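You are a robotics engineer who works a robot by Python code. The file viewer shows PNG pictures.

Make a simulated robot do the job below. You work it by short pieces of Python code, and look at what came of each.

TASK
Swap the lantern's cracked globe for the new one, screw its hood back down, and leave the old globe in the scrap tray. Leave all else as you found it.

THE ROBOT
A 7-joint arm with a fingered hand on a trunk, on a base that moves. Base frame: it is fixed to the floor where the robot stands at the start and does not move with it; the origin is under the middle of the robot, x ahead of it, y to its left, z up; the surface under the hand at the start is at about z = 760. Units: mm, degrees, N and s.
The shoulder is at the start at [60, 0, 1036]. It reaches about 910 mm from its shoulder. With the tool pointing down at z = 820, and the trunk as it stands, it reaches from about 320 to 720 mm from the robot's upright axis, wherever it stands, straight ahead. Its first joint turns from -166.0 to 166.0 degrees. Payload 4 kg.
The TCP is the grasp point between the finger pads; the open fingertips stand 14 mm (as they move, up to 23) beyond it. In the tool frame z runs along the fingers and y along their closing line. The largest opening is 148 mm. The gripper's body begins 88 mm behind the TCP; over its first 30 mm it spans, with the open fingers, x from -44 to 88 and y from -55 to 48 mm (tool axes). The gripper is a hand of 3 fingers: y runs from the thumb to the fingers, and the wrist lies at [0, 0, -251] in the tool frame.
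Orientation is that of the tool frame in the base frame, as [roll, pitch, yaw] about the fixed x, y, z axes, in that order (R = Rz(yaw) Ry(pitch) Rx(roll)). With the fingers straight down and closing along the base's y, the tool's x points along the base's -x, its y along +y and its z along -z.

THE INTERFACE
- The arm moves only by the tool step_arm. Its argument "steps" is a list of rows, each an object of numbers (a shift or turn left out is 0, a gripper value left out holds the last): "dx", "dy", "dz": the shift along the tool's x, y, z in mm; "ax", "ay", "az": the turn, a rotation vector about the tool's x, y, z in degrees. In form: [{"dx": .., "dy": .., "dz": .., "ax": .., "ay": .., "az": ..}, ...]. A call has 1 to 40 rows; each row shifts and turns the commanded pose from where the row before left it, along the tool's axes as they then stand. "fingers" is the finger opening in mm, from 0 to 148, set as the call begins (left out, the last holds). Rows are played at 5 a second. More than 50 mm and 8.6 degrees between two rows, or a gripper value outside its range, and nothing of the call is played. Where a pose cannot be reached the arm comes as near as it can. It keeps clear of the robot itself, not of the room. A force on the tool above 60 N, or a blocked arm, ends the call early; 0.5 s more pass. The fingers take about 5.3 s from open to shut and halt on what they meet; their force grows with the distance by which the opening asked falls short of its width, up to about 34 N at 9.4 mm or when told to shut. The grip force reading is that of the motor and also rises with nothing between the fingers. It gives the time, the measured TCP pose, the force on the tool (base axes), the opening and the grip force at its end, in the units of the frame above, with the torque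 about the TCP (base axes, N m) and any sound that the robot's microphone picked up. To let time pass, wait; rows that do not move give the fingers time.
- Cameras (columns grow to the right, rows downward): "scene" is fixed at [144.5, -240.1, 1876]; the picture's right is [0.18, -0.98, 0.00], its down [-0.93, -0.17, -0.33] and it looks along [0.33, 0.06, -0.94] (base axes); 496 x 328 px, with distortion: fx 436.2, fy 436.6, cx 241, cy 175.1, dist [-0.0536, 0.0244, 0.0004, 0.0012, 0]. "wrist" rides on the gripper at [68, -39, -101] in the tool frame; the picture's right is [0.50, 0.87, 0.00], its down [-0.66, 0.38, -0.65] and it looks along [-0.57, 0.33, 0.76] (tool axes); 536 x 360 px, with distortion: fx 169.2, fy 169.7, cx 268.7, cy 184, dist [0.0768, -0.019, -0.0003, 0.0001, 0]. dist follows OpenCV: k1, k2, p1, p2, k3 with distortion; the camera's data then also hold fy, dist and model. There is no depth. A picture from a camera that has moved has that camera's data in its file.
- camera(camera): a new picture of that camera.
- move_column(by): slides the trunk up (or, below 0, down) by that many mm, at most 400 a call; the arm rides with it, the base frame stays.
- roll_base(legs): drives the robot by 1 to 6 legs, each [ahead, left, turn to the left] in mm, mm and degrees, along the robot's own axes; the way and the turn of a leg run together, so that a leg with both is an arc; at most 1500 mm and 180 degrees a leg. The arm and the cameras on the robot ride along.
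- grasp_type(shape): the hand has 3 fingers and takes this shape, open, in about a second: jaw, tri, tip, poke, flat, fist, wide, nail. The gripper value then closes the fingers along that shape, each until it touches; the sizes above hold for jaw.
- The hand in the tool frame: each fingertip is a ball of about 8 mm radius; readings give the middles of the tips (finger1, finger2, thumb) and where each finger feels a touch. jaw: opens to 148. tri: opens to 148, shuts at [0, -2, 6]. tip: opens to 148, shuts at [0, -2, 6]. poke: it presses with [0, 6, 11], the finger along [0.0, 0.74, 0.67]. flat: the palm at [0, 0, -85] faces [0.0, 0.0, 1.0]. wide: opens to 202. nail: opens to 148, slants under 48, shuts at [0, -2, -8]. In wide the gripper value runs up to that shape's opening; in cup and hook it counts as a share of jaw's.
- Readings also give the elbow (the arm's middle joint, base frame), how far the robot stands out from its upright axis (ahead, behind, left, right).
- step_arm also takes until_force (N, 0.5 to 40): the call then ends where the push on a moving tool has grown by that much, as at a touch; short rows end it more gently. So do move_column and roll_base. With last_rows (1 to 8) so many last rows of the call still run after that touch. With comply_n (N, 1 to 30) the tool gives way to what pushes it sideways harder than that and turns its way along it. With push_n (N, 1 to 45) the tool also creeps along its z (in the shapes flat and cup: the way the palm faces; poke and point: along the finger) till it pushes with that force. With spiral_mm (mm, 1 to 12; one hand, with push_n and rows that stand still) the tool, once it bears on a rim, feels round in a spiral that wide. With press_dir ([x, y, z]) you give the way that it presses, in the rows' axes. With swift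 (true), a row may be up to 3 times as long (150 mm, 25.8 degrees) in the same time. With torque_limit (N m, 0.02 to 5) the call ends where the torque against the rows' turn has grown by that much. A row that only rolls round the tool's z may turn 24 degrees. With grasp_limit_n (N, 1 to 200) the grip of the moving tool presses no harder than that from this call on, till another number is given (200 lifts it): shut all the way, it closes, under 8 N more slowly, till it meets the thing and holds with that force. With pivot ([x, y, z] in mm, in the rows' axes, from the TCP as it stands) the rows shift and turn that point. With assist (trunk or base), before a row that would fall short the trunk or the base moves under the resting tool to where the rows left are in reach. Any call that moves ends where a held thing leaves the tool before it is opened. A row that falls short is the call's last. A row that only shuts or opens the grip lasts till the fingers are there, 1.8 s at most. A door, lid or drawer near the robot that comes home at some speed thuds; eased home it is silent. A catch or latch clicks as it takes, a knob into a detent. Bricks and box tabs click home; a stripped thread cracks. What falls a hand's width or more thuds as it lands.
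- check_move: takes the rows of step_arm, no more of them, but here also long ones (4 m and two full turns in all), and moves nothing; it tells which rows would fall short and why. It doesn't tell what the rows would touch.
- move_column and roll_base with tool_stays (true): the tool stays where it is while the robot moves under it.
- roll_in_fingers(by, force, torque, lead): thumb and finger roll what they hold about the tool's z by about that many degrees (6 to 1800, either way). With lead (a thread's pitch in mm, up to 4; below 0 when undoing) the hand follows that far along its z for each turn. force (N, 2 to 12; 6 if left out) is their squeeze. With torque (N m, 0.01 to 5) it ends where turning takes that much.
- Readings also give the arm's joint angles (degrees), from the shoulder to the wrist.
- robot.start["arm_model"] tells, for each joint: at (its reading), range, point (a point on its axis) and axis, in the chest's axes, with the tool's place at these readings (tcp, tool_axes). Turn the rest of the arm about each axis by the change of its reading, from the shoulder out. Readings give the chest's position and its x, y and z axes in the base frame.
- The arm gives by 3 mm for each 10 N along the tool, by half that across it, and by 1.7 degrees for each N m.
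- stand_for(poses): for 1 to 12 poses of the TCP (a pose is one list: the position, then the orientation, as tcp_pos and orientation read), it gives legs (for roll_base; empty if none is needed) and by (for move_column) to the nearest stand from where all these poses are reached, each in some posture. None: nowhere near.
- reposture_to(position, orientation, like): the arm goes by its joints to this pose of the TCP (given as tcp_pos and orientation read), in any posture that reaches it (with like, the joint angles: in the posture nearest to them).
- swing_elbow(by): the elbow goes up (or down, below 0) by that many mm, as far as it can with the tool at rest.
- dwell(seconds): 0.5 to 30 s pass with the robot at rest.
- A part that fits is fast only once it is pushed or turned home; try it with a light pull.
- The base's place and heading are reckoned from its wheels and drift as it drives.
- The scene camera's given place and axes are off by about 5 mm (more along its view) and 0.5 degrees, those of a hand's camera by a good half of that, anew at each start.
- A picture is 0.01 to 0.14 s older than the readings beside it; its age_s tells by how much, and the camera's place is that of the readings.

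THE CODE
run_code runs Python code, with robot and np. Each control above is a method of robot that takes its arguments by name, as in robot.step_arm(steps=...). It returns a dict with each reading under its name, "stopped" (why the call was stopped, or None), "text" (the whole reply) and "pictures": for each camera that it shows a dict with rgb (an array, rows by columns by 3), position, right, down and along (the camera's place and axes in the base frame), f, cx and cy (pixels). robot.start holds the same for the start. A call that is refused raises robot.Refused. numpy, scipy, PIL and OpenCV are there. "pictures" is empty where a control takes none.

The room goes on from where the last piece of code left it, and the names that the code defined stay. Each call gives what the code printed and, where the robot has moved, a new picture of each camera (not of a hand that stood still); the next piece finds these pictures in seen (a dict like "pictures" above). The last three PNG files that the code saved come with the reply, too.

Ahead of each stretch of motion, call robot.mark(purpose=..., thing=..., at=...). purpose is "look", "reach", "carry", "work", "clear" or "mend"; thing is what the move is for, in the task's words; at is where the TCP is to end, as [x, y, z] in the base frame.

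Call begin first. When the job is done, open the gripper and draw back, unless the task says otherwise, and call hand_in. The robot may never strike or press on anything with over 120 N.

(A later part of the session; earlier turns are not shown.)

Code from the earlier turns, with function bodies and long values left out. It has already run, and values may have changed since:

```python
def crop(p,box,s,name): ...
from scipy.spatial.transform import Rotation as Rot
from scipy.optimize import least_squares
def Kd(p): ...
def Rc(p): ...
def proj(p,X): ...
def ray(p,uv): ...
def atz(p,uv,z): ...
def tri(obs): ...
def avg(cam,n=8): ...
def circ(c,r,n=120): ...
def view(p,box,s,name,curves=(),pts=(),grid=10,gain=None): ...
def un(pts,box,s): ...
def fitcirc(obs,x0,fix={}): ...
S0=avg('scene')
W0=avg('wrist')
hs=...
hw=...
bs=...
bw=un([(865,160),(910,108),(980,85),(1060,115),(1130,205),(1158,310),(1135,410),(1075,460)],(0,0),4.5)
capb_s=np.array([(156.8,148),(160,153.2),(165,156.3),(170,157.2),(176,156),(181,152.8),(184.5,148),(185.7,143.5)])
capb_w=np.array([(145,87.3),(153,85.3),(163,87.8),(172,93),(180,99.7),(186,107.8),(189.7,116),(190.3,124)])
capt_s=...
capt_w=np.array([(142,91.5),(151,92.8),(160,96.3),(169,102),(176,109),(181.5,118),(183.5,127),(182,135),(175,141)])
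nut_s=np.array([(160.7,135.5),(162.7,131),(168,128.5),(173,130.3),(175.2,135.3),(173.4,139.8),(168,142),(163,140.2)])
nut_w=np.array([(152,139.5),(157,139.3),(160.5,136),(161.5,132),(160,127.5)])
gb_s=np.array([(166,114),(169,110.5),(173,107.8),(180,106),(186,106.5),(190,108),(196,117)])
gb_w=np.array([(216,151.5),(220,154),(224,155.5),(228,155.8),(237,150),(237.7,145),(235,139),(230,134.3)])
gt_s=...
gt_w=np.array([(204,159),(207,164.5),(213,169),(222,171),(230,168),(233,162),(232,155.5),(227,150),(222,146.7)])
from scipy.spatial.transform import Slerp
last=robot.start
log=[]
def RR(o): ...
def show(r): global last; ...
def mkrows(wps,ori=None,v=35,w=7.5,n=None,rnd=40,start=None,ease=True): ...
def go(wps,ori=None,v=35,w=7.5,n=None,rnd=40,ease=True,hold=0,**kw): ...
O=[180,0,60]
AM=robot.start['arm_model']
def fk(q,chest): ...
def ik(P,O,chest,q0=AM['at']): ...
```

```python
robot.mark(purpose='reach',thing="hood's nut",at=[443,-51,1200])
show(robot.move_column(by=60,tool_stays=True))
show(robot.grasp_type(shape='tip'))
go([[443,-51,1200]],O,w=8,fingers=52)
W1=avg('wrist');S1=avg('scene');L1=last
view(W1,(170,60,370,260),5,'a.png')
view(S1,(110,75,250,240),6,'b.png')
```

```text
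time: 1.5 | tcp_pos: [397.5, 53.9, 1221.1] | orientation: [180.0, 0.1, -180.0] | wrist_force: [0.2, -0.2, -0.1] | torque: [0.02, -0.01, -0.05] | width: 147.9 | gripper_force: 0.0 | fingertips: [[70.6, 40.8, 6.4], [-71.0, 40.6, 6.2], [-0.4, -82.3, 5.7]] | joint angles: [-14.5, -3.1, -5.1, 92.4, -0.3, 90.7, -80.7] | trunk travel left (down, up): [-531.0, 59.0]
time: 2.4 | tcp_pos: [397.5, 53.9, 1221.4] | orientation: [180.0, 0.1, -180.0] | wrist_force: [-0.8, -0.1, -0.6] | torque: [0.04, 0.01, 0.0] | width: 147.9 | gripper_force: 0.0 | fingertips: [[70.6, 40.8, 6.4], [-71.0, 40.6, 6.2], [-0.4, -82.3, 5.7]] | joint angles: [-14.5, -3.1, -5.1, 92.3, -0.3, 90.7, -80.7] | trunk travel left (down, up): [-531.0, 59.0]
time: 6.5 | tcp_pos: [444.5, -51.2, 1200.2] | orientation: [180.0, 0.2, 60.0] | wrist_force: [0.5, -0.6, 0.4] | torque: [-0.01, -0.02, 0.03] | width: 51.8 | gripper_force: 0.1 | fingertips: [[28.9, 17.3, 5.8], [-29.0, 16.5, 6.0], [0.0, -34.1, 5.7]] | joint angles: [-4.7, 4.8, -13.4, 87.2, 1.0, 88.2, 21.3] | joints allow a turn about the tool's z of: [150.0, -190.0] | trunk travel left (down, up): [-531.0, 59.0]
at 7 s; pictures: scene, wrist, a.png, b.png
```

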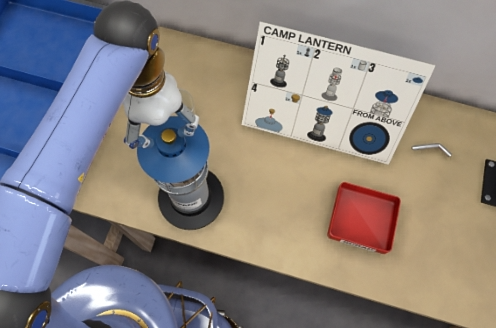

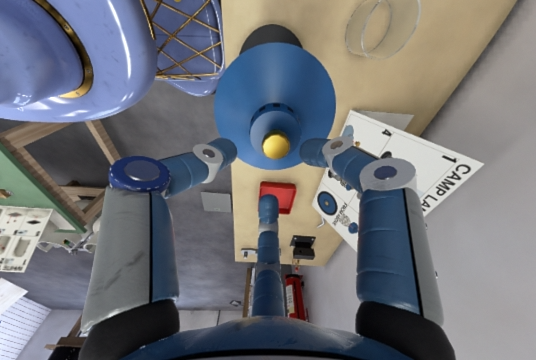

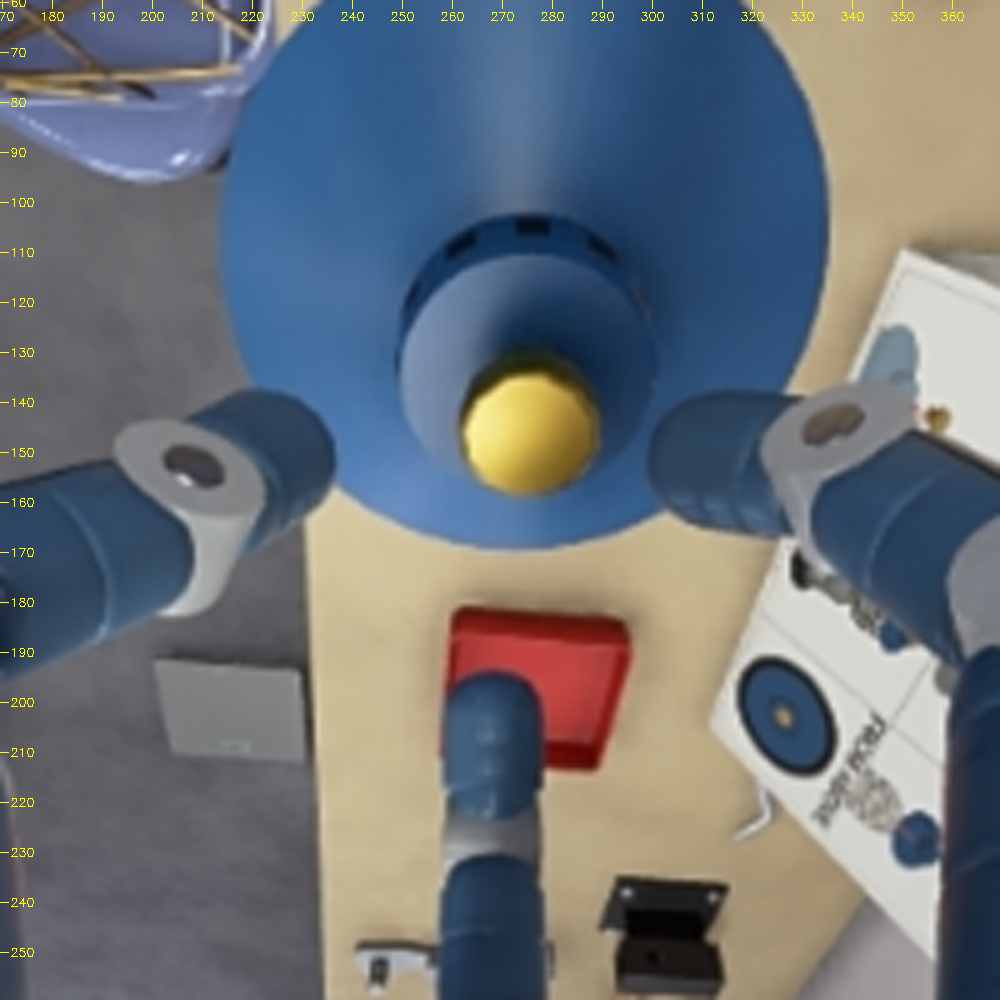

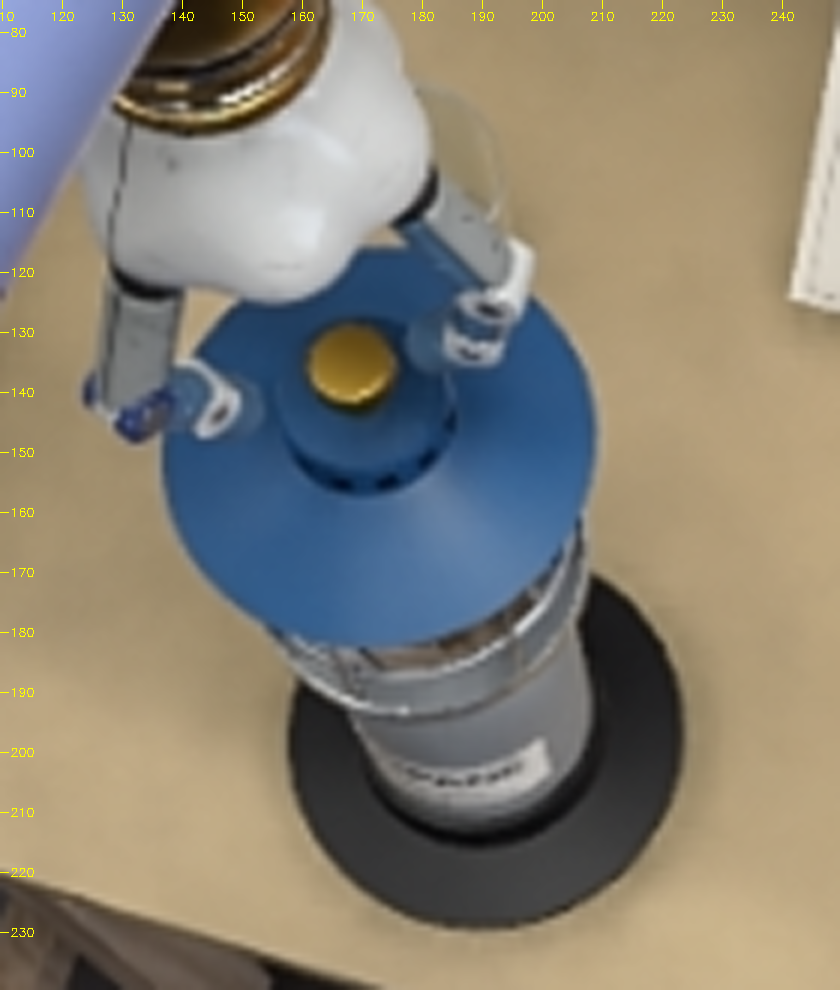

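```python
from scipy.ndimage import map_coordinates,gaussian_filter
def edges(p,c,r,rng=3,n=48,th=6,sel=None):
    t=np.linspace(0,2*np.pi,n,endpoint=False)
    f=lambda t:proj(p,np.c_[c[0]+r*np.cos(t),c[1]+r*np.sin(t),np.full(len(t),c[2])])
    uv=f(t);tg=f(t+.01)-f(t-.01);nn=np.c_[tg[:,1],-tg[:,0]];nn/=np.linalg.norm(nn,axis=1)[:,None]
    im=p['rgb'].astype(float);s=np.arange(-rng,rng+.01,.1);out=[]
    for q,m in zip(uv,nn):
        if sel and not sel(q): continue
        def smp(o):
            X=q+(s+o)[:,None]*m; return np.stack([map_coordinates(im[...,k],[X[:,1],X[:,0]],order=1) for k in range(3)],1)
        g=gaussian_filter(np.linalg.norm(smp(.6)-smp(-.6),axis=1),3);i=g.argmax()
        if g[i]>th and 0<i<len(s)-1: out.append(q+s[i]*m)
    return np.array(out)
def t2b(L,v): return np.array(L['tcp_pos'])+RR(L['orientation']).apply(v)
hw1=un([(222,215),(230,120),(272,15),(790,60),(825,160),(828,270),(790,380),(650,520),(520,549),(400,525),(245,360)],(170,60),5)
c,_=fitcirc([(W1,hw1)],[445,-51,1101,69],{3:69});print('W1 rim',c,_)
E_h1=edges(W1,c,c[3],2,sel=lambda q:not(135<q[1]<165) and q[1]>48)
c,_=fitcirc([(W0,hw)],[445,-51,1101,69],{3:69});print('W0 rim',c,_)
E_h0=edges(W0,c,c[3],2,sel=lambda q:not(q[1]>103 and q[0]<165))
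c,_=fitcirc([(S0,hs)],[445,-51,1101,69],{3:69});print('S rim',c,_)
E_hs=edges(S0,c,c[3],1.5,sel=lambda q:not(q[0]<146 and 130<q[1]<153))
view(W1,(200,15,440,180),5,'a.png',pts=E_h1)
tips=t2b(L1,L1['fingertips']);print(proj(W1,tips),proj(S1,tips))
view(W1,(205,120,335,230),9,'b.png',pts=proj(W1,tips),grid=5)
view(W1,(335,0,430,70),11,'c.png',gain=2,grid=5)
```

```text
W1 rim [ 449.1  -46.1 1103.4   69. ] 1.06
W0 rim [ 445.5  -51.6 1101.6   69. ] 0.53
S rim [ 438.4  -54.1 1113.8   69. ] 0.19
[[310.979156   152.31509592]
 [269.49837599 200.36014246]
 [228.6940153  151.63553857]] [[160.26953452 110.09345019]
 [183.99371811 129.8068705 ]
 [151.44900681 140.2595219 ]]
at 7 s; pictures: a.png, b.png, c.png
```

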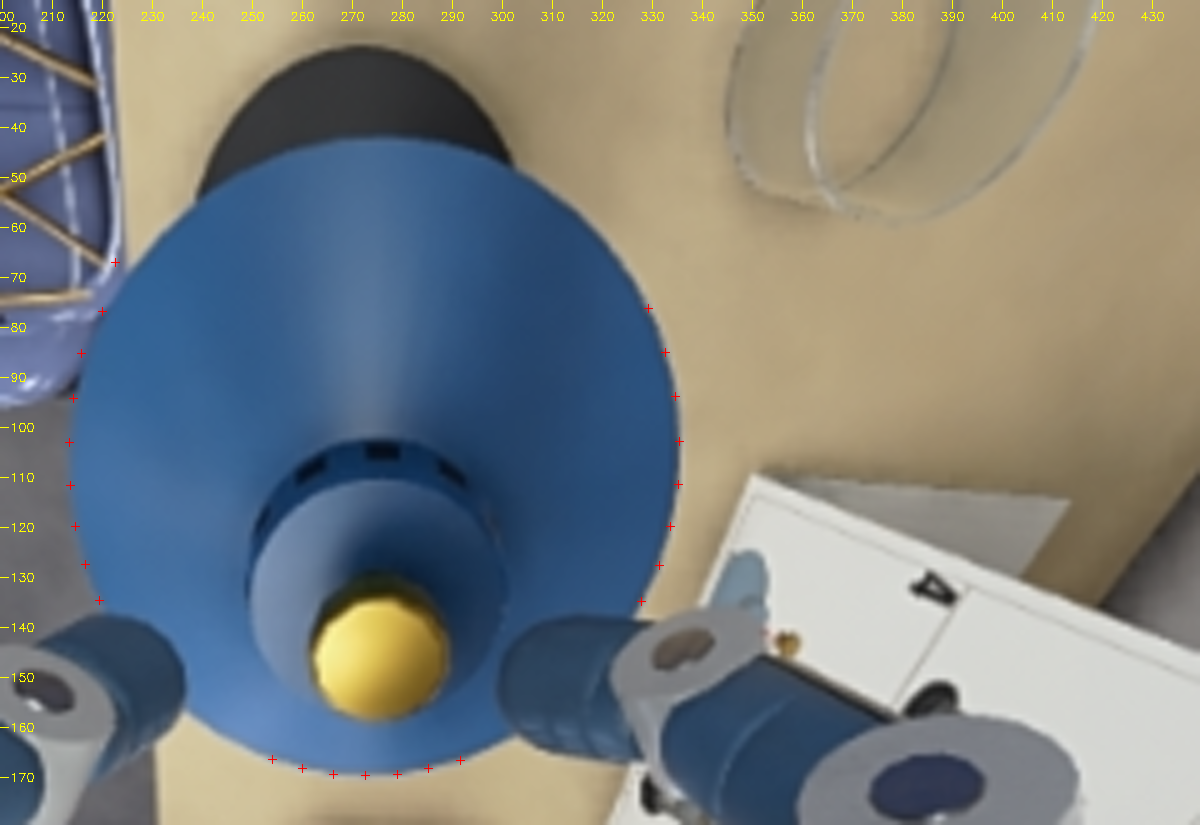

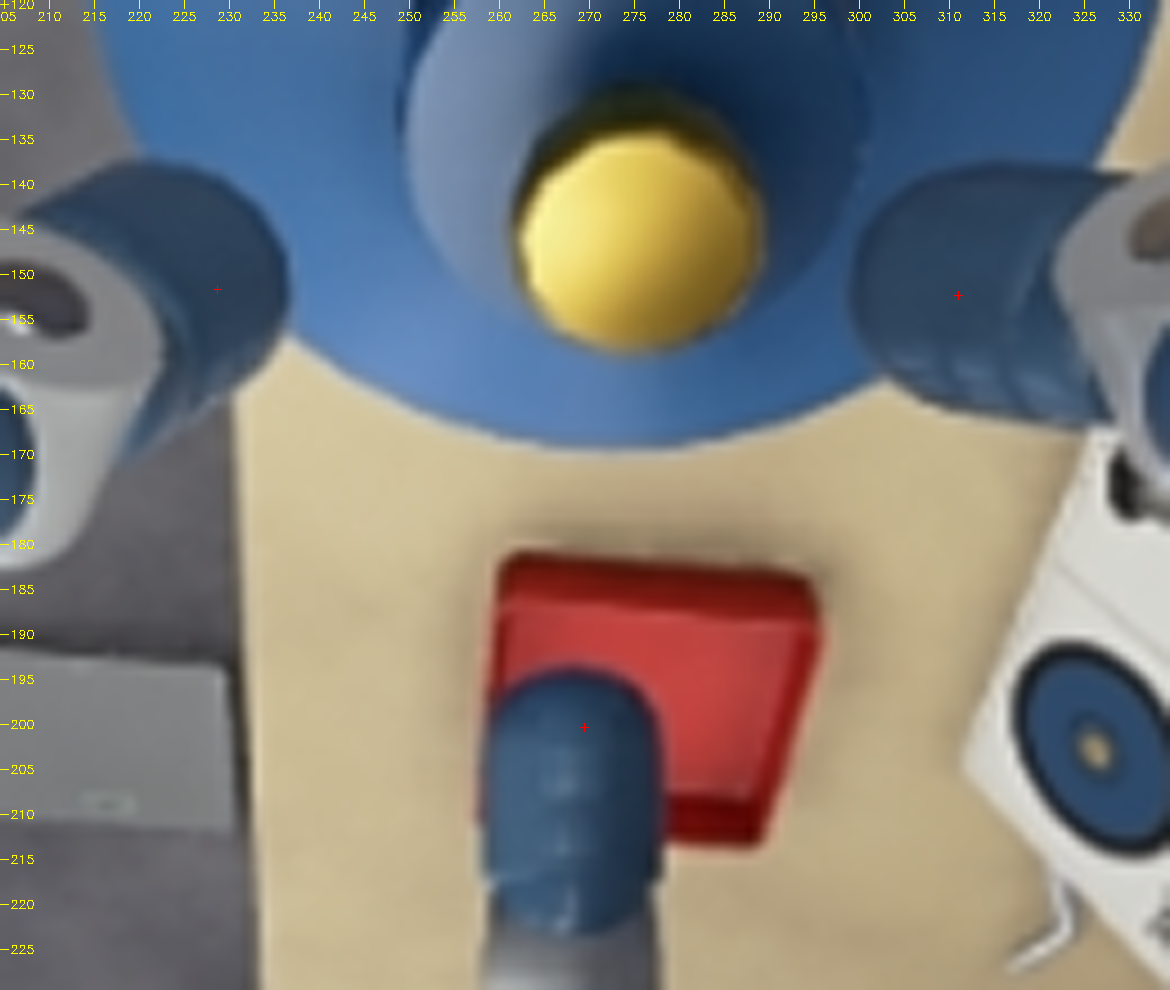

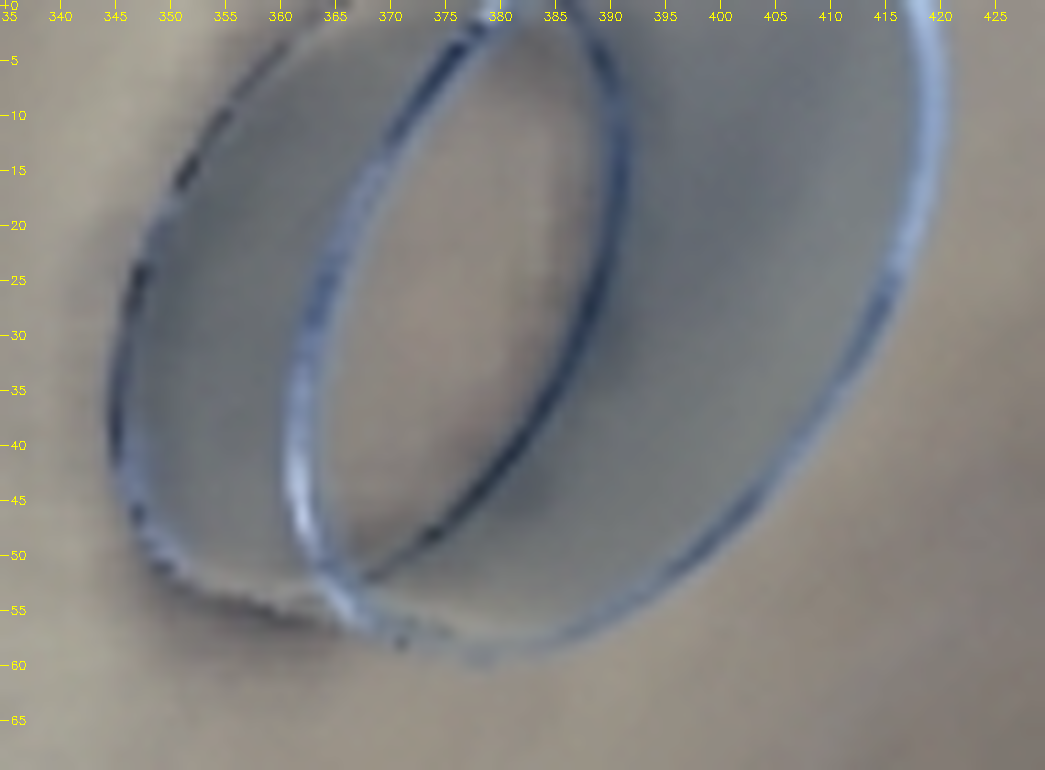

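```python
def adj(p,e):
    q=dict(p);M=Rc(p);q['position']=np.array(p['position'])+e[:3]@M
    M2=Rot.from_rotvec(np.radians(e[3:6])).as_matrix()@M
    q['right'],q['down'],q['along']=M2;return q
hw1=np.r_[E_h1,[(275,42),(250,48),(300,47.3),(232,60)]]
c,_=fitcirc([(W1,hw1)],[445,-51,1101,69],{3:69});print(c,_)
E_h1=edges(W1,c,c[3],2,sel=lambda q:not(135<q[1]<165) and not(q[0]<228 and q[1]<98))
print(fitcirc([(W1,E_h1)],c,{3:69}),fitcirc([(W0,E_h0)],c,{3:69}),fitcirc([(S0,E_hs)],c,{3:69}))
A=np.array
CAM={'S0':(S0,'s'),'W0':(W0,'w'),'W1':(W1,'w')}
CIR={'rim':([445,-51,1101,69],{'S0':E_hs,'W0':E_h0,'W1':E_h1}),
'capb':([445,-51,1126,27],{'S0':capb_s,'W0':capb_w,'W1':A([(248.4,131),(250,120),(256,110.5),(264,104.7),(275,102.2),(286,104.3),(294,110)])}),
'capt':([445,-51,1143,26],{'S0':capt_s,'W0':capt_w,'W1':A([(250,135),(252,124),(258,116),(266,111.6),(275,110.2),(286,112.5),(300.7,133),(252.5,146),(258,153)])}),
'nut':([445,-51,1164,13],{'S0':nut_s,'W0':nut_w,'W1':A([(262.3,146),(265,154),(270,157.7),(275,158.7),(282,157),(287,152.5),(289,145),(285.5,137.5),(276,133.6),(266,137.3)])}),
'base':([445,-51,777,86],{'S0':bs,'W0':bw,'W1':A([(239.5,52),(245,38),(256,27.7),(272,23.6),(288,28.2),(298,38),(302,46)])}),
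'gt':([650,25,879,45],{'S0':gt_s,'W0':gt_w,'W1':A([(419,10),(415.3,26),(406,41),(396,51),(380,58.7),(366,55),(361.6,42),(363.6,26),(370.5,11),(378,2)])}),
'gb':([650,25,770,45],{'S0':gb_s,'W0':gb_w,'W1':A([(360,4),(351.5,15.5),(347,25),(345.2,38),(349.5,51),(374,48),(382,39.5),(388,28),(391,14),(389,4)])})}
PTS={'cardTL':{'S0':(259.3,21.3),'W1':(484,163)},'cardBL':{'S0':(241,124.3),'W1':(350,109.3)},'cardBR':{'S0':(388.3,164),'W1':(311.2,204.7)},
'dot':{'S0':(369,138.4),'W1':(326.2,202.8)},'tc1':{'S0':(153,24.3),'W0':(235,208)},'tc2':{'S0':(72,208),'W0':(333,98.5)},
'icon':{'S0':(295.2,97.7),'W0':(94.5,130.3),'W1':(357,143.3)},'trayc':{'S0':(340,187),'W1':(293,189)}}
BALL=[('W1',tips[2],A([(236.6,152),(235,146),(235.3,158)])),('W1',tips[0],A([(299,152),(300.3,146),(300.5,158.5)])),('W1',tips[1],A([(268,193.5),(263,194.7),(273,194.7)]))]
def cres(p,uv,y):
    P=atz(p,uv,y[2]); d=P[:,:2]-y[:2]; n=np.linalg.norm(d,axis=1)
    Q=P.copy();Q[:,:2]=y[:2]+d/n[:,None]*y[3]
    return np.linalg.norm(proj(p,Q)-uv,axis=1)*np.sign(n-y[3])
def bundle(verbose=True):
    x0=np.r_[np.zeros(12),np.concatenate([c[0] for c in CIR.values()]),np.concatenate([tri([(CAM[k][0],uv) for k,uv in o.items()])[0] for o in PTS.values()])]
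    def res(x,pr=False):
        C={k:adj(p,x[:6] if t=='s' else x[6:12]) for k,(p,t) in CAM.items()}
        o=[x[:12]/A([4,4,7,.4,.4,.4,2,2,3,.25,.25,.25])*.4];i=12
        for n,(c,ob) in CIR.items():
            rs={k:cres(C[k],uv,x[i:i+4]) for k,uv in ob.items()};o+=[v*min(1,np.sqrt(12/len(v))) for v in rs.values()]
            if pr: print(n,x[i:i+4].round(1),{k:round(float(np.sqrt(np.mean(v**2))),2) for k,v in rs.items()})
            i+=4
        for n,ob in PTS.items():
            rs=[proj(C[k],x[i:i+3])[0]-uv for k,uv in ob.items()];o+=rs
            if pr: print(n,x[i:i+3].round(1),np.round(rs,1).tolist())
            i+=3
        for k,c,uv in BALL:
            d=np.linalg.norm(np.cross(ray(C[k],uv),c-C[k]['position']),axis=1)-8;o.append(d*.25)
            if pr: print('ball',d.round(1))
        return np.concatenate(o)
    r=least_squares(res,x0,loss='soft_l1',f_scale=.7);res(r.x,verbose);print(r.x[:12].round(2));return r.x[:6],r.x[6:12]
eS,eW=bundle()
```

```text
[ 449.3  -47.9 1102.5   69. ] 0.62
(array([ 449.7,  -48.3, 1102. ,   69. ]), np.float64(0.1)) (array([ 445.4,  -51.8, 1101.7,   69. ]), np.float64(0.4)) (array([ 438.1,  -54. , 1114.2,   69. ]), np.float64(0.24))
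rim [ 450.3  -52.4 1092.4   71.2] {'S0': 0.25, 'W0': 0.41, 'W1': 0.18}
capb [ 450.3  -52.3 1116.7   28.3] {'S0': 0.11, 'W0': 0.4, 'W1': 0.27}
capt [ 450.4  -52.5 1132.6   26.3] {'S0': 0.08, 'W0': 0.14, 'W1': 0.3}
nut [ 450.4  -52.8 1152.9   13.1] {'S0': 0.21, 'W0': 0.19, 'W1': 0.21}
base [450.8 -51.7 762.6  88.1] {'S0': 0.18, 'W0': 0.34, 'W1': 0.36}
gt [664.4  26.1 860.7  46.2] {'S0': 0.25, 'W0': 0.25, 'W1': 0.24}
gb [664.5  26.2 765.7  46.3] {'S0': 0.19, 'W0': 0.16, 'W1': 0.18}
cardTL [ 834.  -160.7 1025.7] [[-0.1, -0.2], [-0.1, 0.0]]
cardBL [ 683.8 -145.   765.6] [[0.0, -0.1], [-0.1, -0.0]]
cardBR [ 640.1 -563.8  766.1] [[0.0, -0.0], [-0.0, -0.0]]
dot [ 679.6 -492.1  820.1] [[-0.0, 0.0], [0.0, 0.0]]
tc1 [987.4 195.6 746.1] [[-0.1, -0.1], [-0.2, -0.2]]
tc2 [362.5 256.3 756.9] [[-0.5, -0.1], [-0.5, -0.3]]
icon [ 732.9 -279.7  871. ] [[-0.1, 0.6], [0.4, -0.3], [7.3, 24.2]]
trayc [ 538.9 -434.6  798. ] [[0.1, -0.3], [-0.5, -0.2]]
ball [-1.5 -1.  -1.2]
ball [0.6 1.1 0.4]
ball [-0.8  0.2 -1. ]
[ 3.95 -1.35 -0.09 -0.11 -0.05  0.09  0.45 -1.24  3.    0.19  0.01 -0.03]
at 7 s; pictures: none, as the robot has not moved
```

```python
del PTS['icon']['W1']
eS,eW=bundle()
robot.mark(purpose='reach',thing="hood's nut",at=[450.4,-52.6,1154])
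go([[450.4,-52.6,1180],[450.4,-52.6,1154]],O,v=14,fingers=40)
W2=avg('wrist');S2=avg('scene');L2=last
tips2=t2b(L2,L2['fingertips'])
view(adj(W2,eW),(205,110,335,220),9,'b.png',pts=proj(adj(W2,eW),tips2),grid=5,curves=[circ([450.4,-52.6,1152.9],13.1,40),circ([450.4,-52.5,1132.6],26.3,40)])
view(adj(S2,eS),(135,105,205,175),12,'a.png',pts=proj(adj(S2,eS),tips2),grid=5)
```

```text
rim [ 450.2  -52.4 1092.7   71.1] {'S0': 0.25, 'W0': 0.41, 'W1': 0.16}
capb [ 450.3  -52.3 1116.9   28.3] {'S0': 0.11, 'W0': 0.39, 'W1': 0.27}
capt [ 450.4  -52.5 1132.7   26.3] {'S0': 0.08, 'W0': 0.15, 'W1': 0.3}
nut [ 450.4  -52.8 1153.    13.1] {'S0': 0.2, 'W0': 0.19, 'W1': 0.21}
base [450.6 -51.7 764.   87.9] {'S0': 0.19, 'W0': 0.37, 'W1': 0.37}
gt [663.3  25.9 862.3  46. ] {'S0': 0.26, 'W0': 0.26, 'W1': 0.25}
gb [663.1  25.9 768.2  46.1] {'S0': 0.17, 'W0': 0.14, 'W1': 0.16}
cardTL [ 833.1 -160.4 1025.9] [[-0.0, -0.1], [-0.0, 0.0]]
cardBL [ 683.  -144.7  766.9] [[0.0, -0.0], [-0.0, -0.0]]
cardBR [ 639.5 -562.6  767.2] [[-0.0, 0.0], [0.0, 0.0]]
dot [ 679.  -491.1  821. ] [[-0.0, 0.1], [0.1, 0.0]]
tc1 [984.5 194.6 749.1] [[-0.1, -0.0], [-0.1, -0.1]]
tc2 [362.8 257.  755. ] [[-0.4, -0.1], [-0.4, -0.2]]
icon [ 732.5 -279.   874. ] [[0.0, 0.1], [-0.0, 0.1]]
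trayc [ 538.6 -433.8  799. ] [[0.1, -0.3], [-0.4, -0.2]]
ball [-1.4 -1.  -1.1]
ball [0.5 1.  0.3]
ball [-0.8  0.1 -1. ]
[ 4.1  -1.7   0.99 -0.1  -0.03  0.11  0.6  -1.22  3.09  0.19  0.06 -0.02]
time: 8.1 | tcp_pos: [449.4, -53.8, 1154.6] | orientation: [180.0, 0.2, 60.1] | wrist_force: [0.7, -0.2, -0.3] | torque: [-0.05, -0.03, 0.0] | width: 41.0 | gripper_force: 0.1 | fingertips: [[23.4, 14.2, 6.3], [-23.4, 14.2, 6.2], [-0.3, -27.6, 6.6]] | joint angles: [-4.5, 5.5, -13.2, 94.5, 1.2, 80.2, 21.0] | joints allow a turn about the tool's z of: [150.0, -190.0] | trunk travel left (down, up): [-531.0, 59.0]
at 8 s; pictures: scene, wrist, b.png, a.png
```

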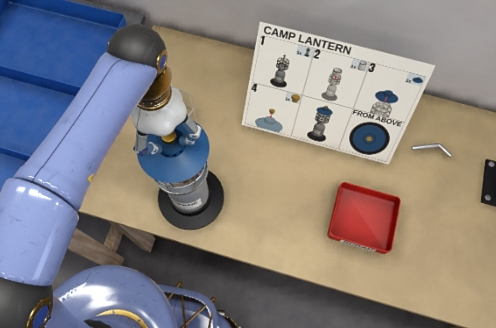

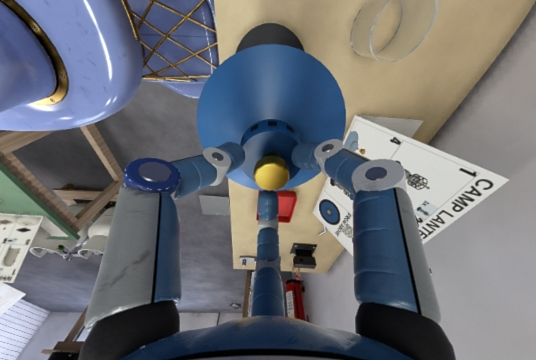

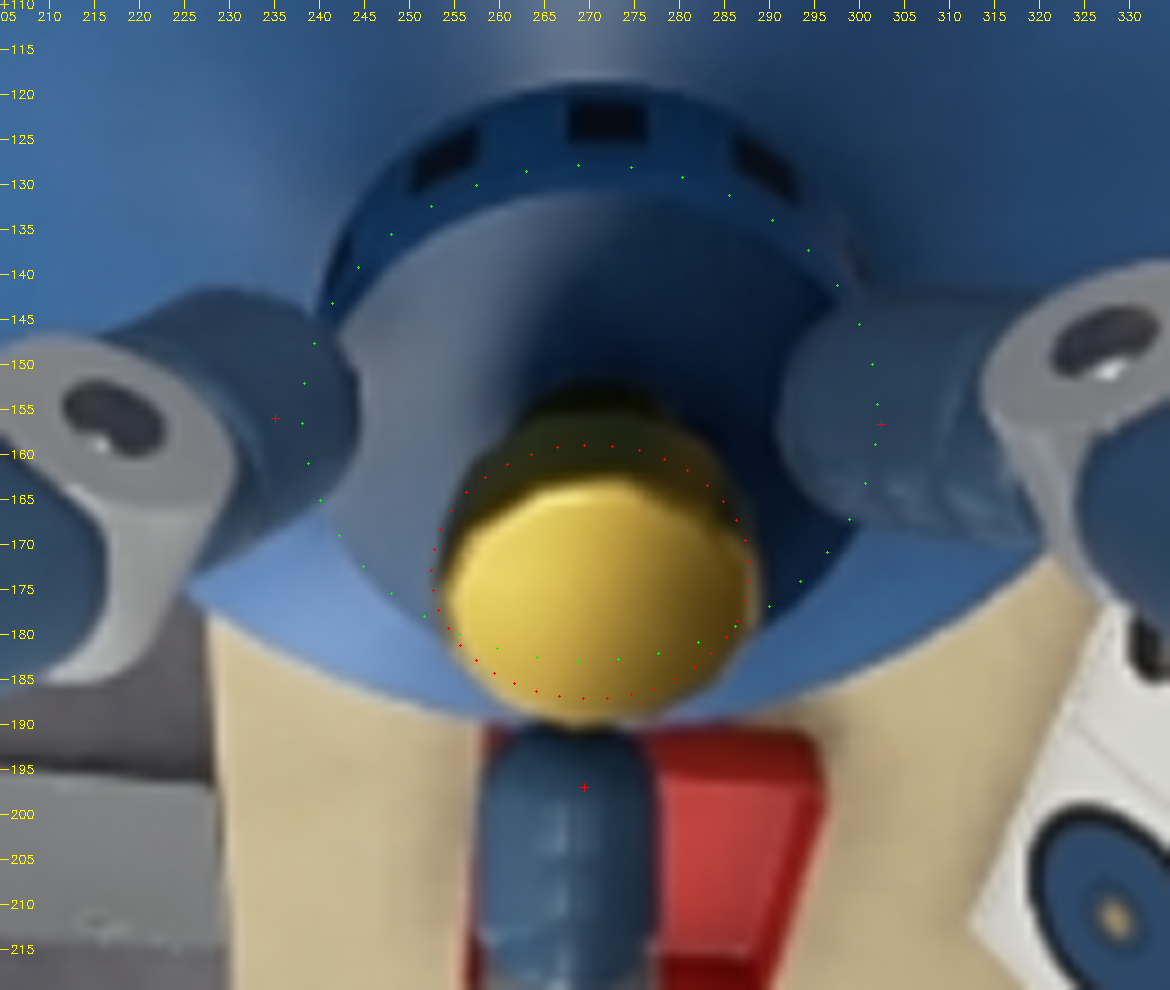

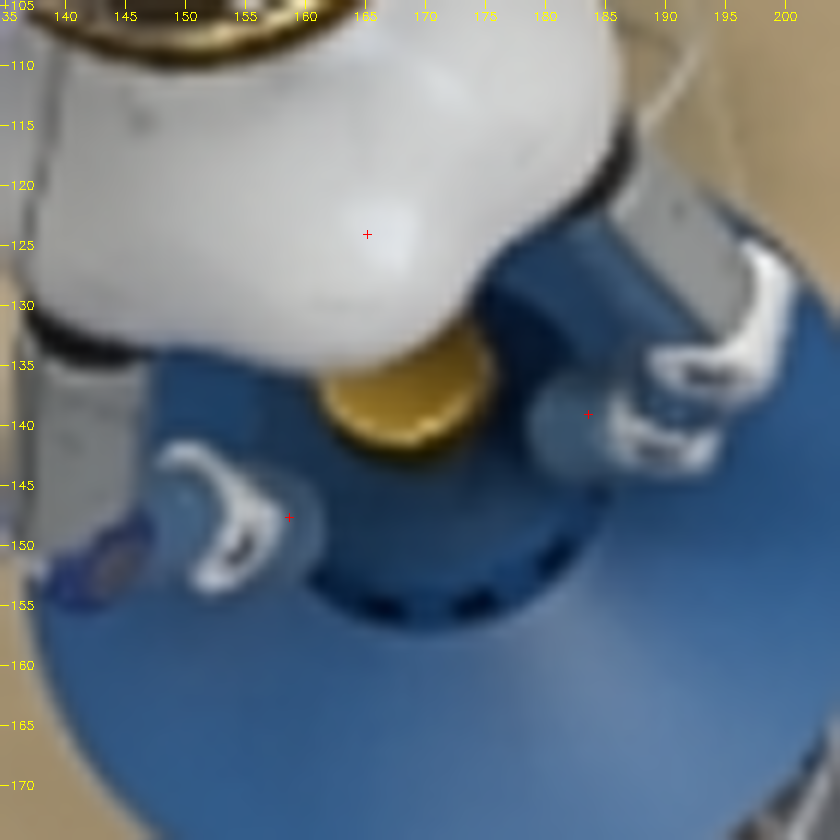

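```python
for p,L in((W0,robot.start),(W1,L1),(W2,L2)):
    print(RR(L['orientation']).inv().apply(p['position']-L['tcp_pos']).round(1),RR(L['orientation']).inv().apply(p['along']).round(3))
c,_=fitcirc([(W2,A([(197,110),(345,105),(270,43),(235,181),(305,180)]))],[450,-52,1093,71],{3:71})
E_h2=edges(W2,c,c[3],2.5,n=64,sel=lambda q:not(145<q[1]<176) and not(250<q[0]<300 and q[1]>170) and not(q[0]<225 and q[1]<105))
print(fitcirc([(W2,E_h2)],c,{3:71}),fitcirc([(W1,E_h1)],c,{3:71}))
CAM['W2']=(W2,'w')
CIR['rim'][1]['W2']=E_h2
CIR['capb'][1]['W2']=A([(240,142),(243.5,132.5),(251,125),(261,120),(272,118.5),(283,120.5),(292,125.7)])
CIR['capt'][1]['W2']=A([(243,145),(250,137.5),(260,132.2),(271,130.5),(283,133),(293,139.5)])
CIR['nut'][1]['W2']=A([(254,176),(257,168),(264,164),(274,162.7),(283,167.5),(288.5,176),(285.5,183.5),(277,188.7),(269,190),(260,187.5),(255,182)])
view(W2,(300,0,530,250),5,'a.png')
view(W1,(300,0,530,250),5,'b.png')
```

```text
[  69.   -38.9 -101.1] [-0.566  0.326  0.757]
[  67.9  -40.3 -101.7] [-0.565  0.326  0.758]
[  68.1  -40.  -101.3] [-0.565  0.326  0.758]
(array([ 450.6,  -52.2, 1096.6,   71. ]), np.float64(0.17)) (array([ 449.8,  -50.5, 1096.2,   71. ]), np.float64(0.1))
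at 8 s; pictures: a.png, b.png
```

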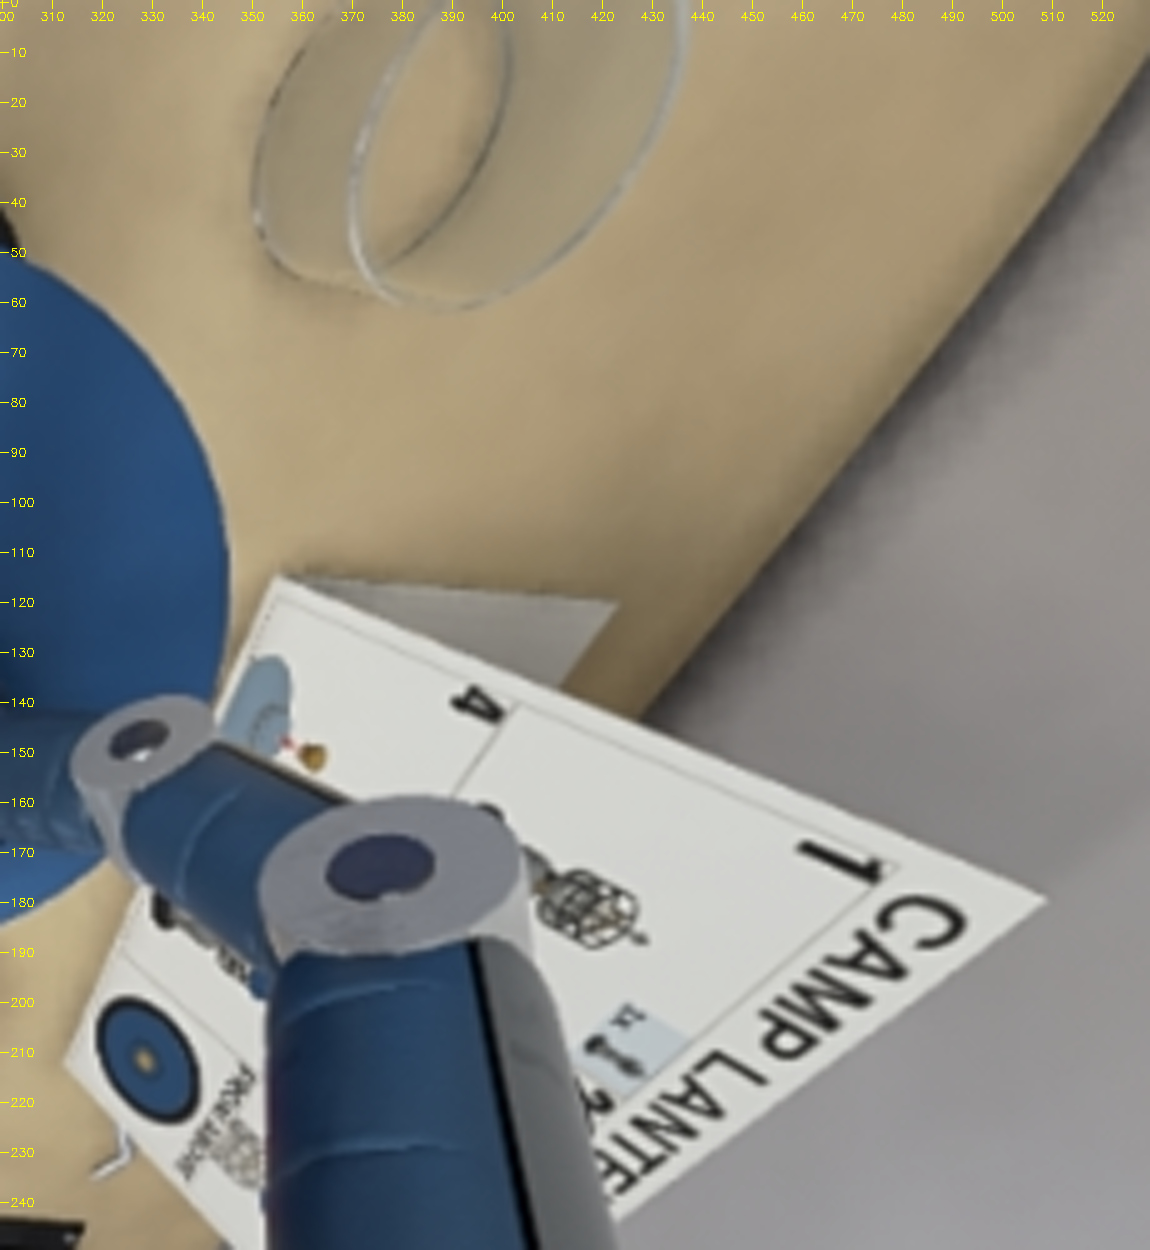

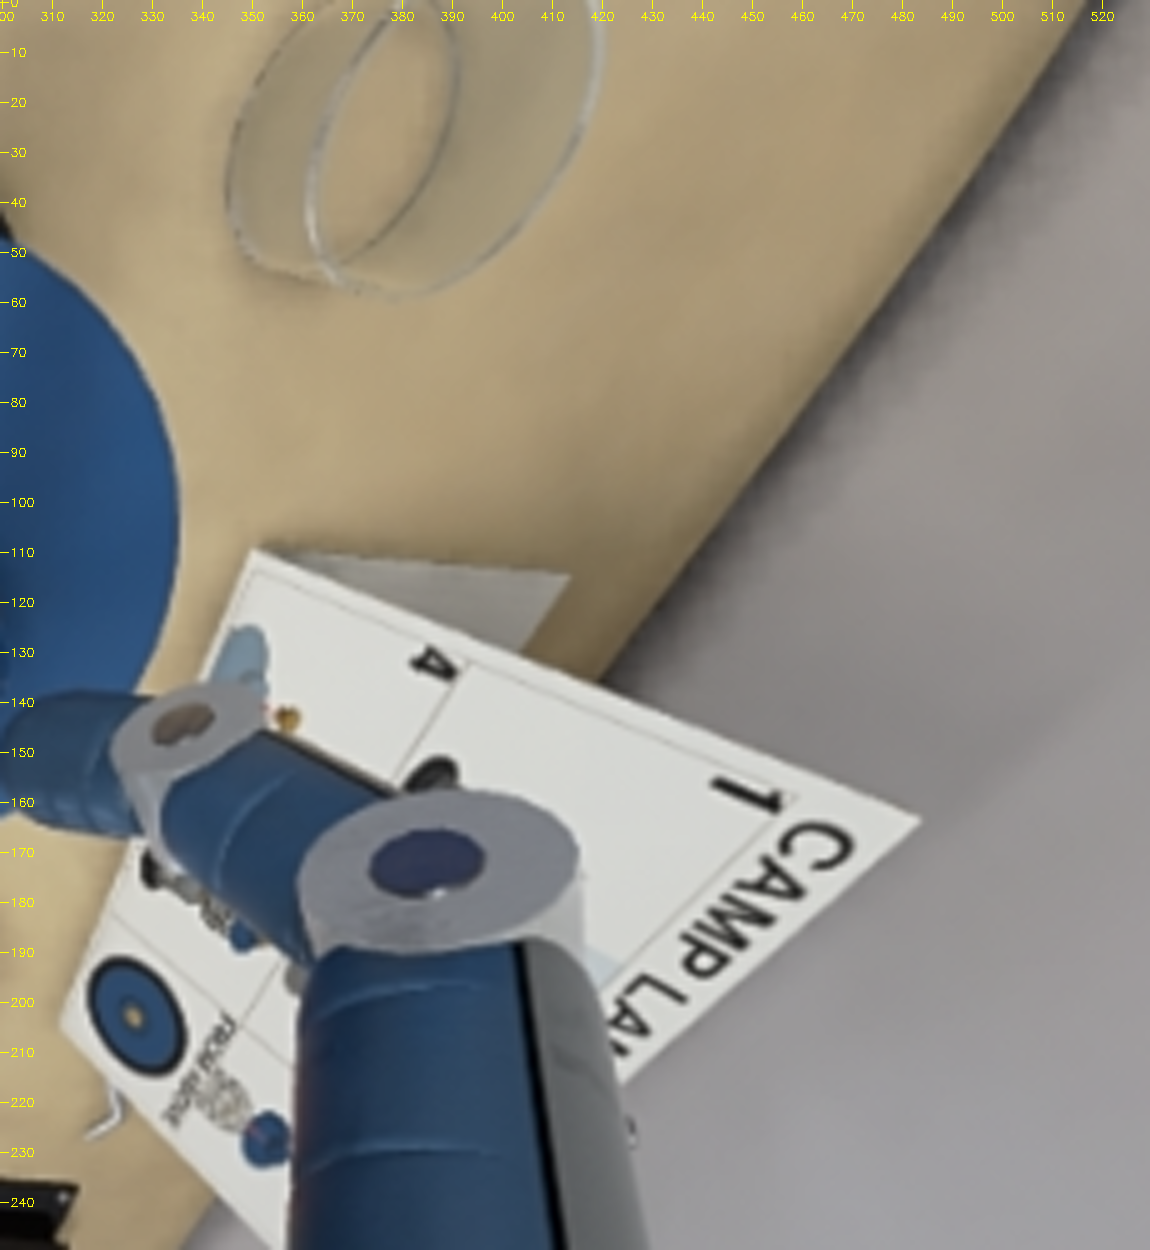

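```python
PTS['cardTL']['W2']=(509,179.3);PTS['cardBL']['W2']=(354.7,114.6);PTS['cardBR']['W2']=(312,211.7);PTS['dot']['W2']=(328.5,211.3)
CIR['gt'][1]['W2']=A([(436,8),(431,25),(420,42),(405,55),(388,61),(375,56),(370,42),(373,25),(380,10)])
CIR['gb'][1]['W2']=A([(360,10),(354,20),(350.3,36),(353,50),(385,47),(395,34),(400.5,20),(401.3,8)])
# camera poses rebuilt from the tcp reading and the nominal mount
CP=A([68.,-39.3,-101.]);CM=RR(L1['orientation']).inv().apply(Rc(W1))
def camfrom(p,pos,R):
    q=dict(p);q['position']=A(pos)+R.apply(CP);q['right'],q['down'],q['along']=R.apply(CM);return q
POSE={'W0':robot.start,'W1':L1,'W2':L2}
def pose0(p,L):
    R=RR(L['orientation']);return (A(L['tcp_pos'])+p['position']-R.apply(CP))/2,R
BALL=[('W1',2,A([(236.6,152),(235,146),(235.3,158)])),('W1',0,A([(299,152),(300.3,146),(300.5,158.5)])),('W1',1,A([(268,193.5),(263,194.7),(273,194.7)])),
('W2',2,A([(244.5,155),(243,149),(243,162)])),('W2',0,A([(291,156),(292.3,150),(292.5,162.5)])),('W2',1,A([(261,192),(274.5,192)]))]
def bundle(verbose=True):
    WK=list(POSE);nW=len(WK)
    x0=np.r_[np.zeros(12+6*nW),np.concatenate([c[0] for c in CIR.values()]),np.concatenate([tri([(CAM[k][0],uv) for k,uv in o.items()])[0] for o in PTS.values()])]
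    out={}
    def res(x,pr=False):
        C={k:adj(p,x[:6]) for k,(p,t) in CAM.items() if t=='s'};T={}
        o=[x[:12]/A([4,4,7,.4,.4,.4,2,2,3,.25,.25,.25])*.3];i=12
        for k in WK:
            pos,R=pose0(CAM[k][0],POSE[k]);pos=pos+x[i:i+3];R=Rot.from_rotvec(np.radians(x[i+3:i+6]))*R
            T[k]=(pos,R);C[k]=adj(camfrom(CAM[k][0],pos,R),x[6:12]);o.append(x[i:i+6]/A([.7,.7,.5,.08,.08,.08])*.3);i+=6
            if pr: print(k,pos.round(1),POSE[k]['tcp_pos'])
        for n,(c,ob) in CIR.items():
            rs={k:cres(C[k],uv,x[i:i+4]) for k,uv in ob.items()};o+=[v*min(1,np.sqrt(12/len(v))) for v in rs.values()]
            if pr: print(n,x[i:i+4].round(1),{k:round(float(np.sqrt(np.mean(v**2))),2) for k,v in rs.items()})
            out[n]=x[i:i+4];i+=4
        for n,ob in PTS.items():
            rs=[proj(C[k],x[i:i+3])[0]-uv for k,uv in ob.items()];o+=rs
            if pr: print(n,x[i:i+3].round(1),np.abs(rs).max().round(1))
            out[n]=x[i:i+3];i+=3
        for k,j,uv in BALL:
            c=T[k][0]+T[k][1].apply(POSE[k]['fingertips'][j])
            d=np.linalg.norm(np.cross(ray(C[k],uv),c-C[k]['position']),axis=1)-7.7;o.append(d*.3)
            if pr: print('ball',d.round(1),end=' ')
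        out['C']=C;out['T']=T
        return np.concatenate(o)
    r=least_squares(res,x0,loss='soft_l1',f_scale=.7);res(r.x,verbose);print(r.x[:12].round(2));return r.x[:6],r.x[6:12],out
eS,eW,B=bundle()
```

```text
W0 [ 397.    53.7 1222.1] [396.9, 53.7, 1221.4]
W1 [ 443.9  -51.6 1200.6] [444.5, -51.2, 1200.2]
W2 [ 448.6  -52.6 1154.1] [449.4, -53.8, 1154.6]
rim [ 450.6  -52.8 1093.9   70.8] {'S0': 0.25, 'W0': 0.4, 'W1': 0.11, 'W2': 0.18}
capb [ 450.8  -52.4 1117.7   28.2] {'S0': 0.09, 'W0': 0.37, 'W1': 0.36, 'W2': 0.26}
capt [ 450.5  -52.7 1134.    26.1] {'S0': 0.08, 'W0': 0.16, 'W1': 0.31, 'W2': 0.38}
nut [ 450.6  -52.8 1154.6   12.8] {'S0': 0.27, 'W0': 0.23, 'W1': 0.22, 'W2': 0.4}
base [450.7 -52.3 766.   87.7] {'S0': 0.18, 'W0': 0.34, 'W1': 0.35}
gt [663.1  25.5 863.2  45.9] {'S0': 0.26, 'W0': 0.25, 'W1': 0.25, 'W2': 0.2}
gb [662.3  24.9 770.4  46.1] {'S0': 0.2, 'W0': 0.19, 'W1': 0.19, 'W2': 0.27}
cardTL [ 832.2 -160.2 1027. ] 0.1
cardBL [ 682.7 -144.9  768.7] 0.1
cardBR [ 640.3 -562.6  766.2] 0.4
dot [ 679.6 -490.7  821.5] 0.2
tc1 [984.  194.  749.2] 0.2
tc2 [362.5 254.1 760. ] 0.5
icon [ 732.2 -278.7  875.4] 0.0
trayc [ 538.9 -433.3  800.4] 0.4
ball [-0.1  0.1  0. ] ball [ 0.1  0.7 -0. ] ball [-0.5 -0.1 -0.1] ball [-0.5  0.1 -0.2] ball [-0.1  0.4  0. ] ball [ 0.3 -1.3] [ 3.1  -3.56  2.56 -0.04 -0.08  0.14  0.58 -1.26  2.83  0.23  0.06  0.03]
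at 8 s; pictures: none, as the robot has not moved
```

```python
def rel(d,**kw): return go([A(last['tcp_pos'])+d],**kw)
robot.mark(purpose='reach',thing="hood's nut",at=[450.6,-52.8,1155])
rel([1.7,0,0.7],n=2,fingers=31)
robot.mark(purpose='work',thing="hood's nut",at=[450.6,-52.8,1158])
r=show(robot.roll_in_fingers(by=-720,lead=-1.25))
W3=avg('wrist',4);L3=last
view(W3,(205,110,335,220),9,'b.png',grid=5)
```

```text
time: 9.2 | tcp_pos: [450.2, -51.9, 1156.1] | orientation: [180.0, 0.2, 60.1] | wrist_force: [0.5, 0.0, 1.0] | torque: [0.0, 0.0, 0.01] | width: 31.0 | gripper_force: 0.0 | fingertips: [[20.2, 11.1, 5.1], [-19.9, 10.8, 5.3], [0.0, -22.0, 5.9]] | joint angles: [-4.5, 5.7, -13.2, 94.1, 1.2, 80.3, 21.0] | joints allow a turn about the tool's z of: [150.0, -190.0] | trunk travel left (down, up): [-531.0, 59.0]
time: 62.3 | tcp_pos: [451.9, -52.6, 1155.5] | orientation: [179.8, -0.5, 60.0] | wrist_force: [0.5, -1.5, -0.8] | mean force: [-0.29, -0.19, 0.26] | torque: [-0.02, 0.0, 0.02] | width: 32.2 | gripper_force: 0.1 | fingertips: [[20.6, 12.8, 6.6], [-20.6, 12.1, 5.7], [-0.8, -23.7, 5.9]] | joint angles: [0.9, 5.4, -7.6, 94.2, 1.0, 80.0, 21.4] | trunk travel left (down, up): [-528.0, 62.0] | fingers rolled: -720.0 | strokes: 6
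at 62 s; pictures: scene, wrist, b.png
```

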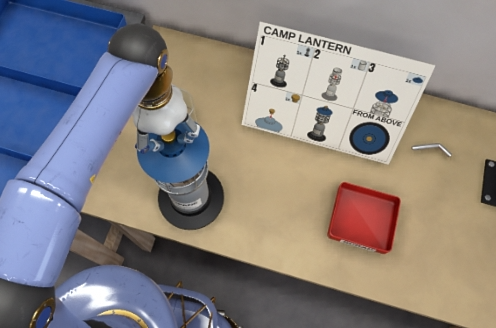

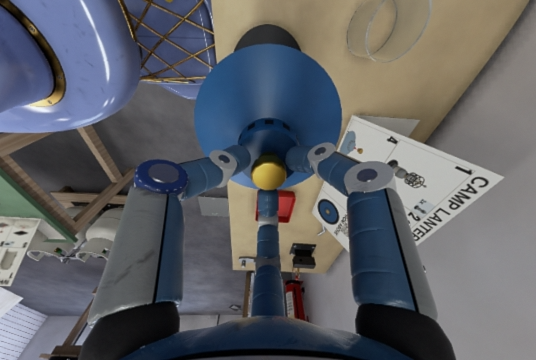

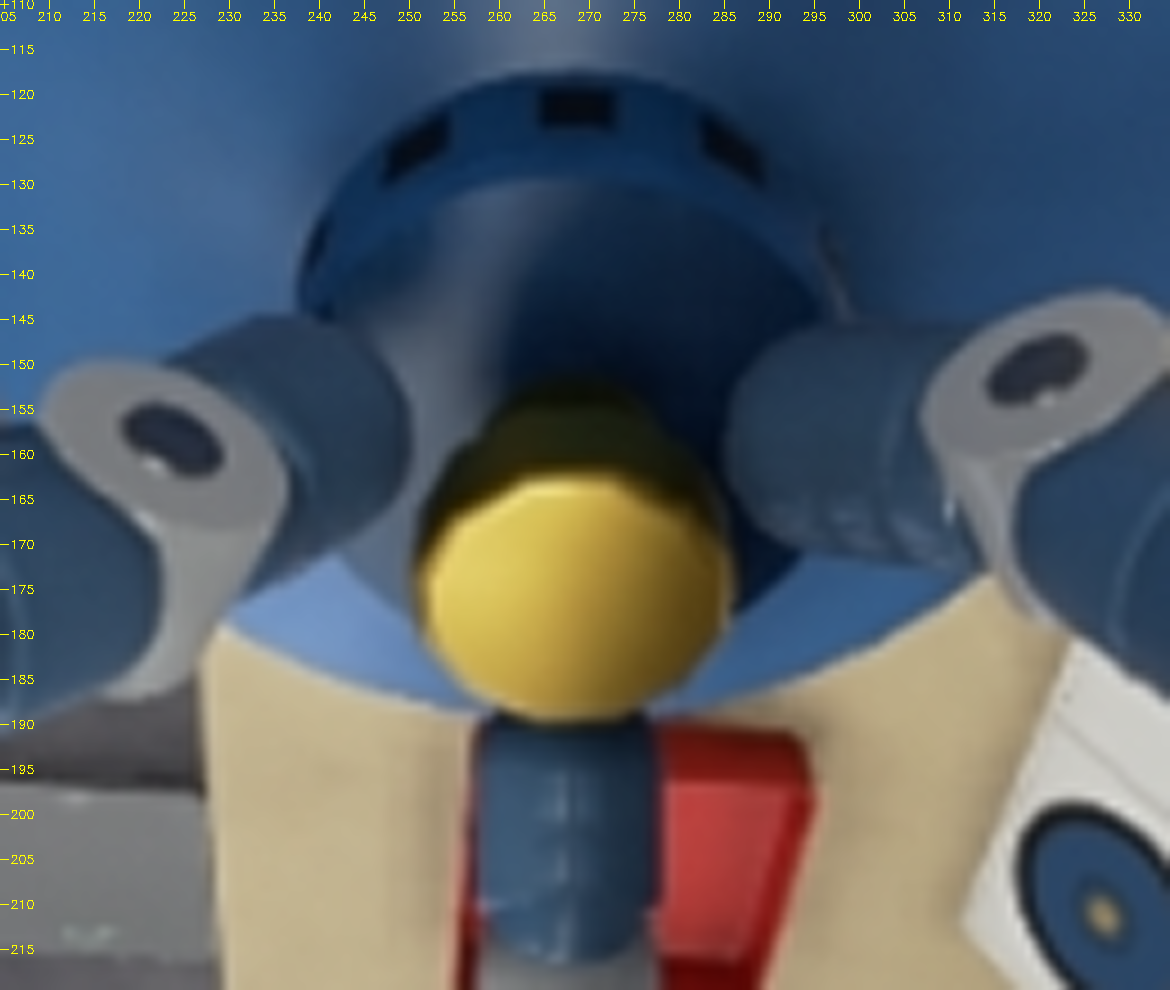

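```python
def wcam(p,L):
    pos,R=pose0(p,L);return adj(camfrom(p,pos,R),eW)
C3=wcam(W3,L3);C2=wcam(W2,L2)
n3=A([(251.3,175),(255,167),(263,162.7),(272,162.3),(280,166),(285.5,174),(283.5,182),(277,188),(270,189.6),(262,189),(254,184)])
ct3=A([(240,143),(247,136),(257,130.8),(268,129),(280,131.3),(290,138)])
for C,n,ct in((C2,CIR['nut'][1]['W2'],CIR['capt'][1]['W2']),(C3,n3,ct3)):
    c=fitcirc([(C,ct)],B['capt'],{2:1134,3:26.1})[0];print(c,fitcirc([(C,n)],B['nut'],{1:c[1],3:12.8}))
robot.mark(purpose='work',thing="hood's nut",at=[450.6,-52.8,1162])
r=show(robot.roll_in_fingers(by=-1800,lead=-1.0))
W4=avg('wrist',4);L4=last
view(W4,(205,110,335,220),9,'b.png',grid=5)
```

```text
[ 450.9  -54.1 1134.    26.1] (array([ 451.2,  -54.1, 1155.2,   12.8]), np.float64(0.34))
[ 450.5  -52.3 1134.    26.1] (array([ 451. ,  -52.3, 1156.8,   12.8]), np.float64(0.22))
time: 116.3 | tcp_pos: [451.0, -51.3, 1162.8] | orientation: [179.8, 0.0, -129.7] | wrist_force: [0.2, -0.9, -0.1] | torque: [0.0, -0.02, 0.01] | width: 23.8 | gripper_force: 6.2 | fingertips: [[16.1, 10.1, 6.1], [-17.4, 9.0, 6.3], [-0.2, -19.1, 5.1]] | touch: [[11.8, 6.8, 6.1], [-11.0, 6.1, 6.5], [1.0, -13.8, 6.8]] | joint angles: [10.5, 5.8, 3.3, 92.5, -0.3, 81.9, -147.5] | trunk travel left (down, up): [-528.0, 62.0] | fingers rolled: -890.0 | strokes: 6 | stopped: it has come off its thread and is still held
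at 116 s; pictures: scene, wrist, b.png
```

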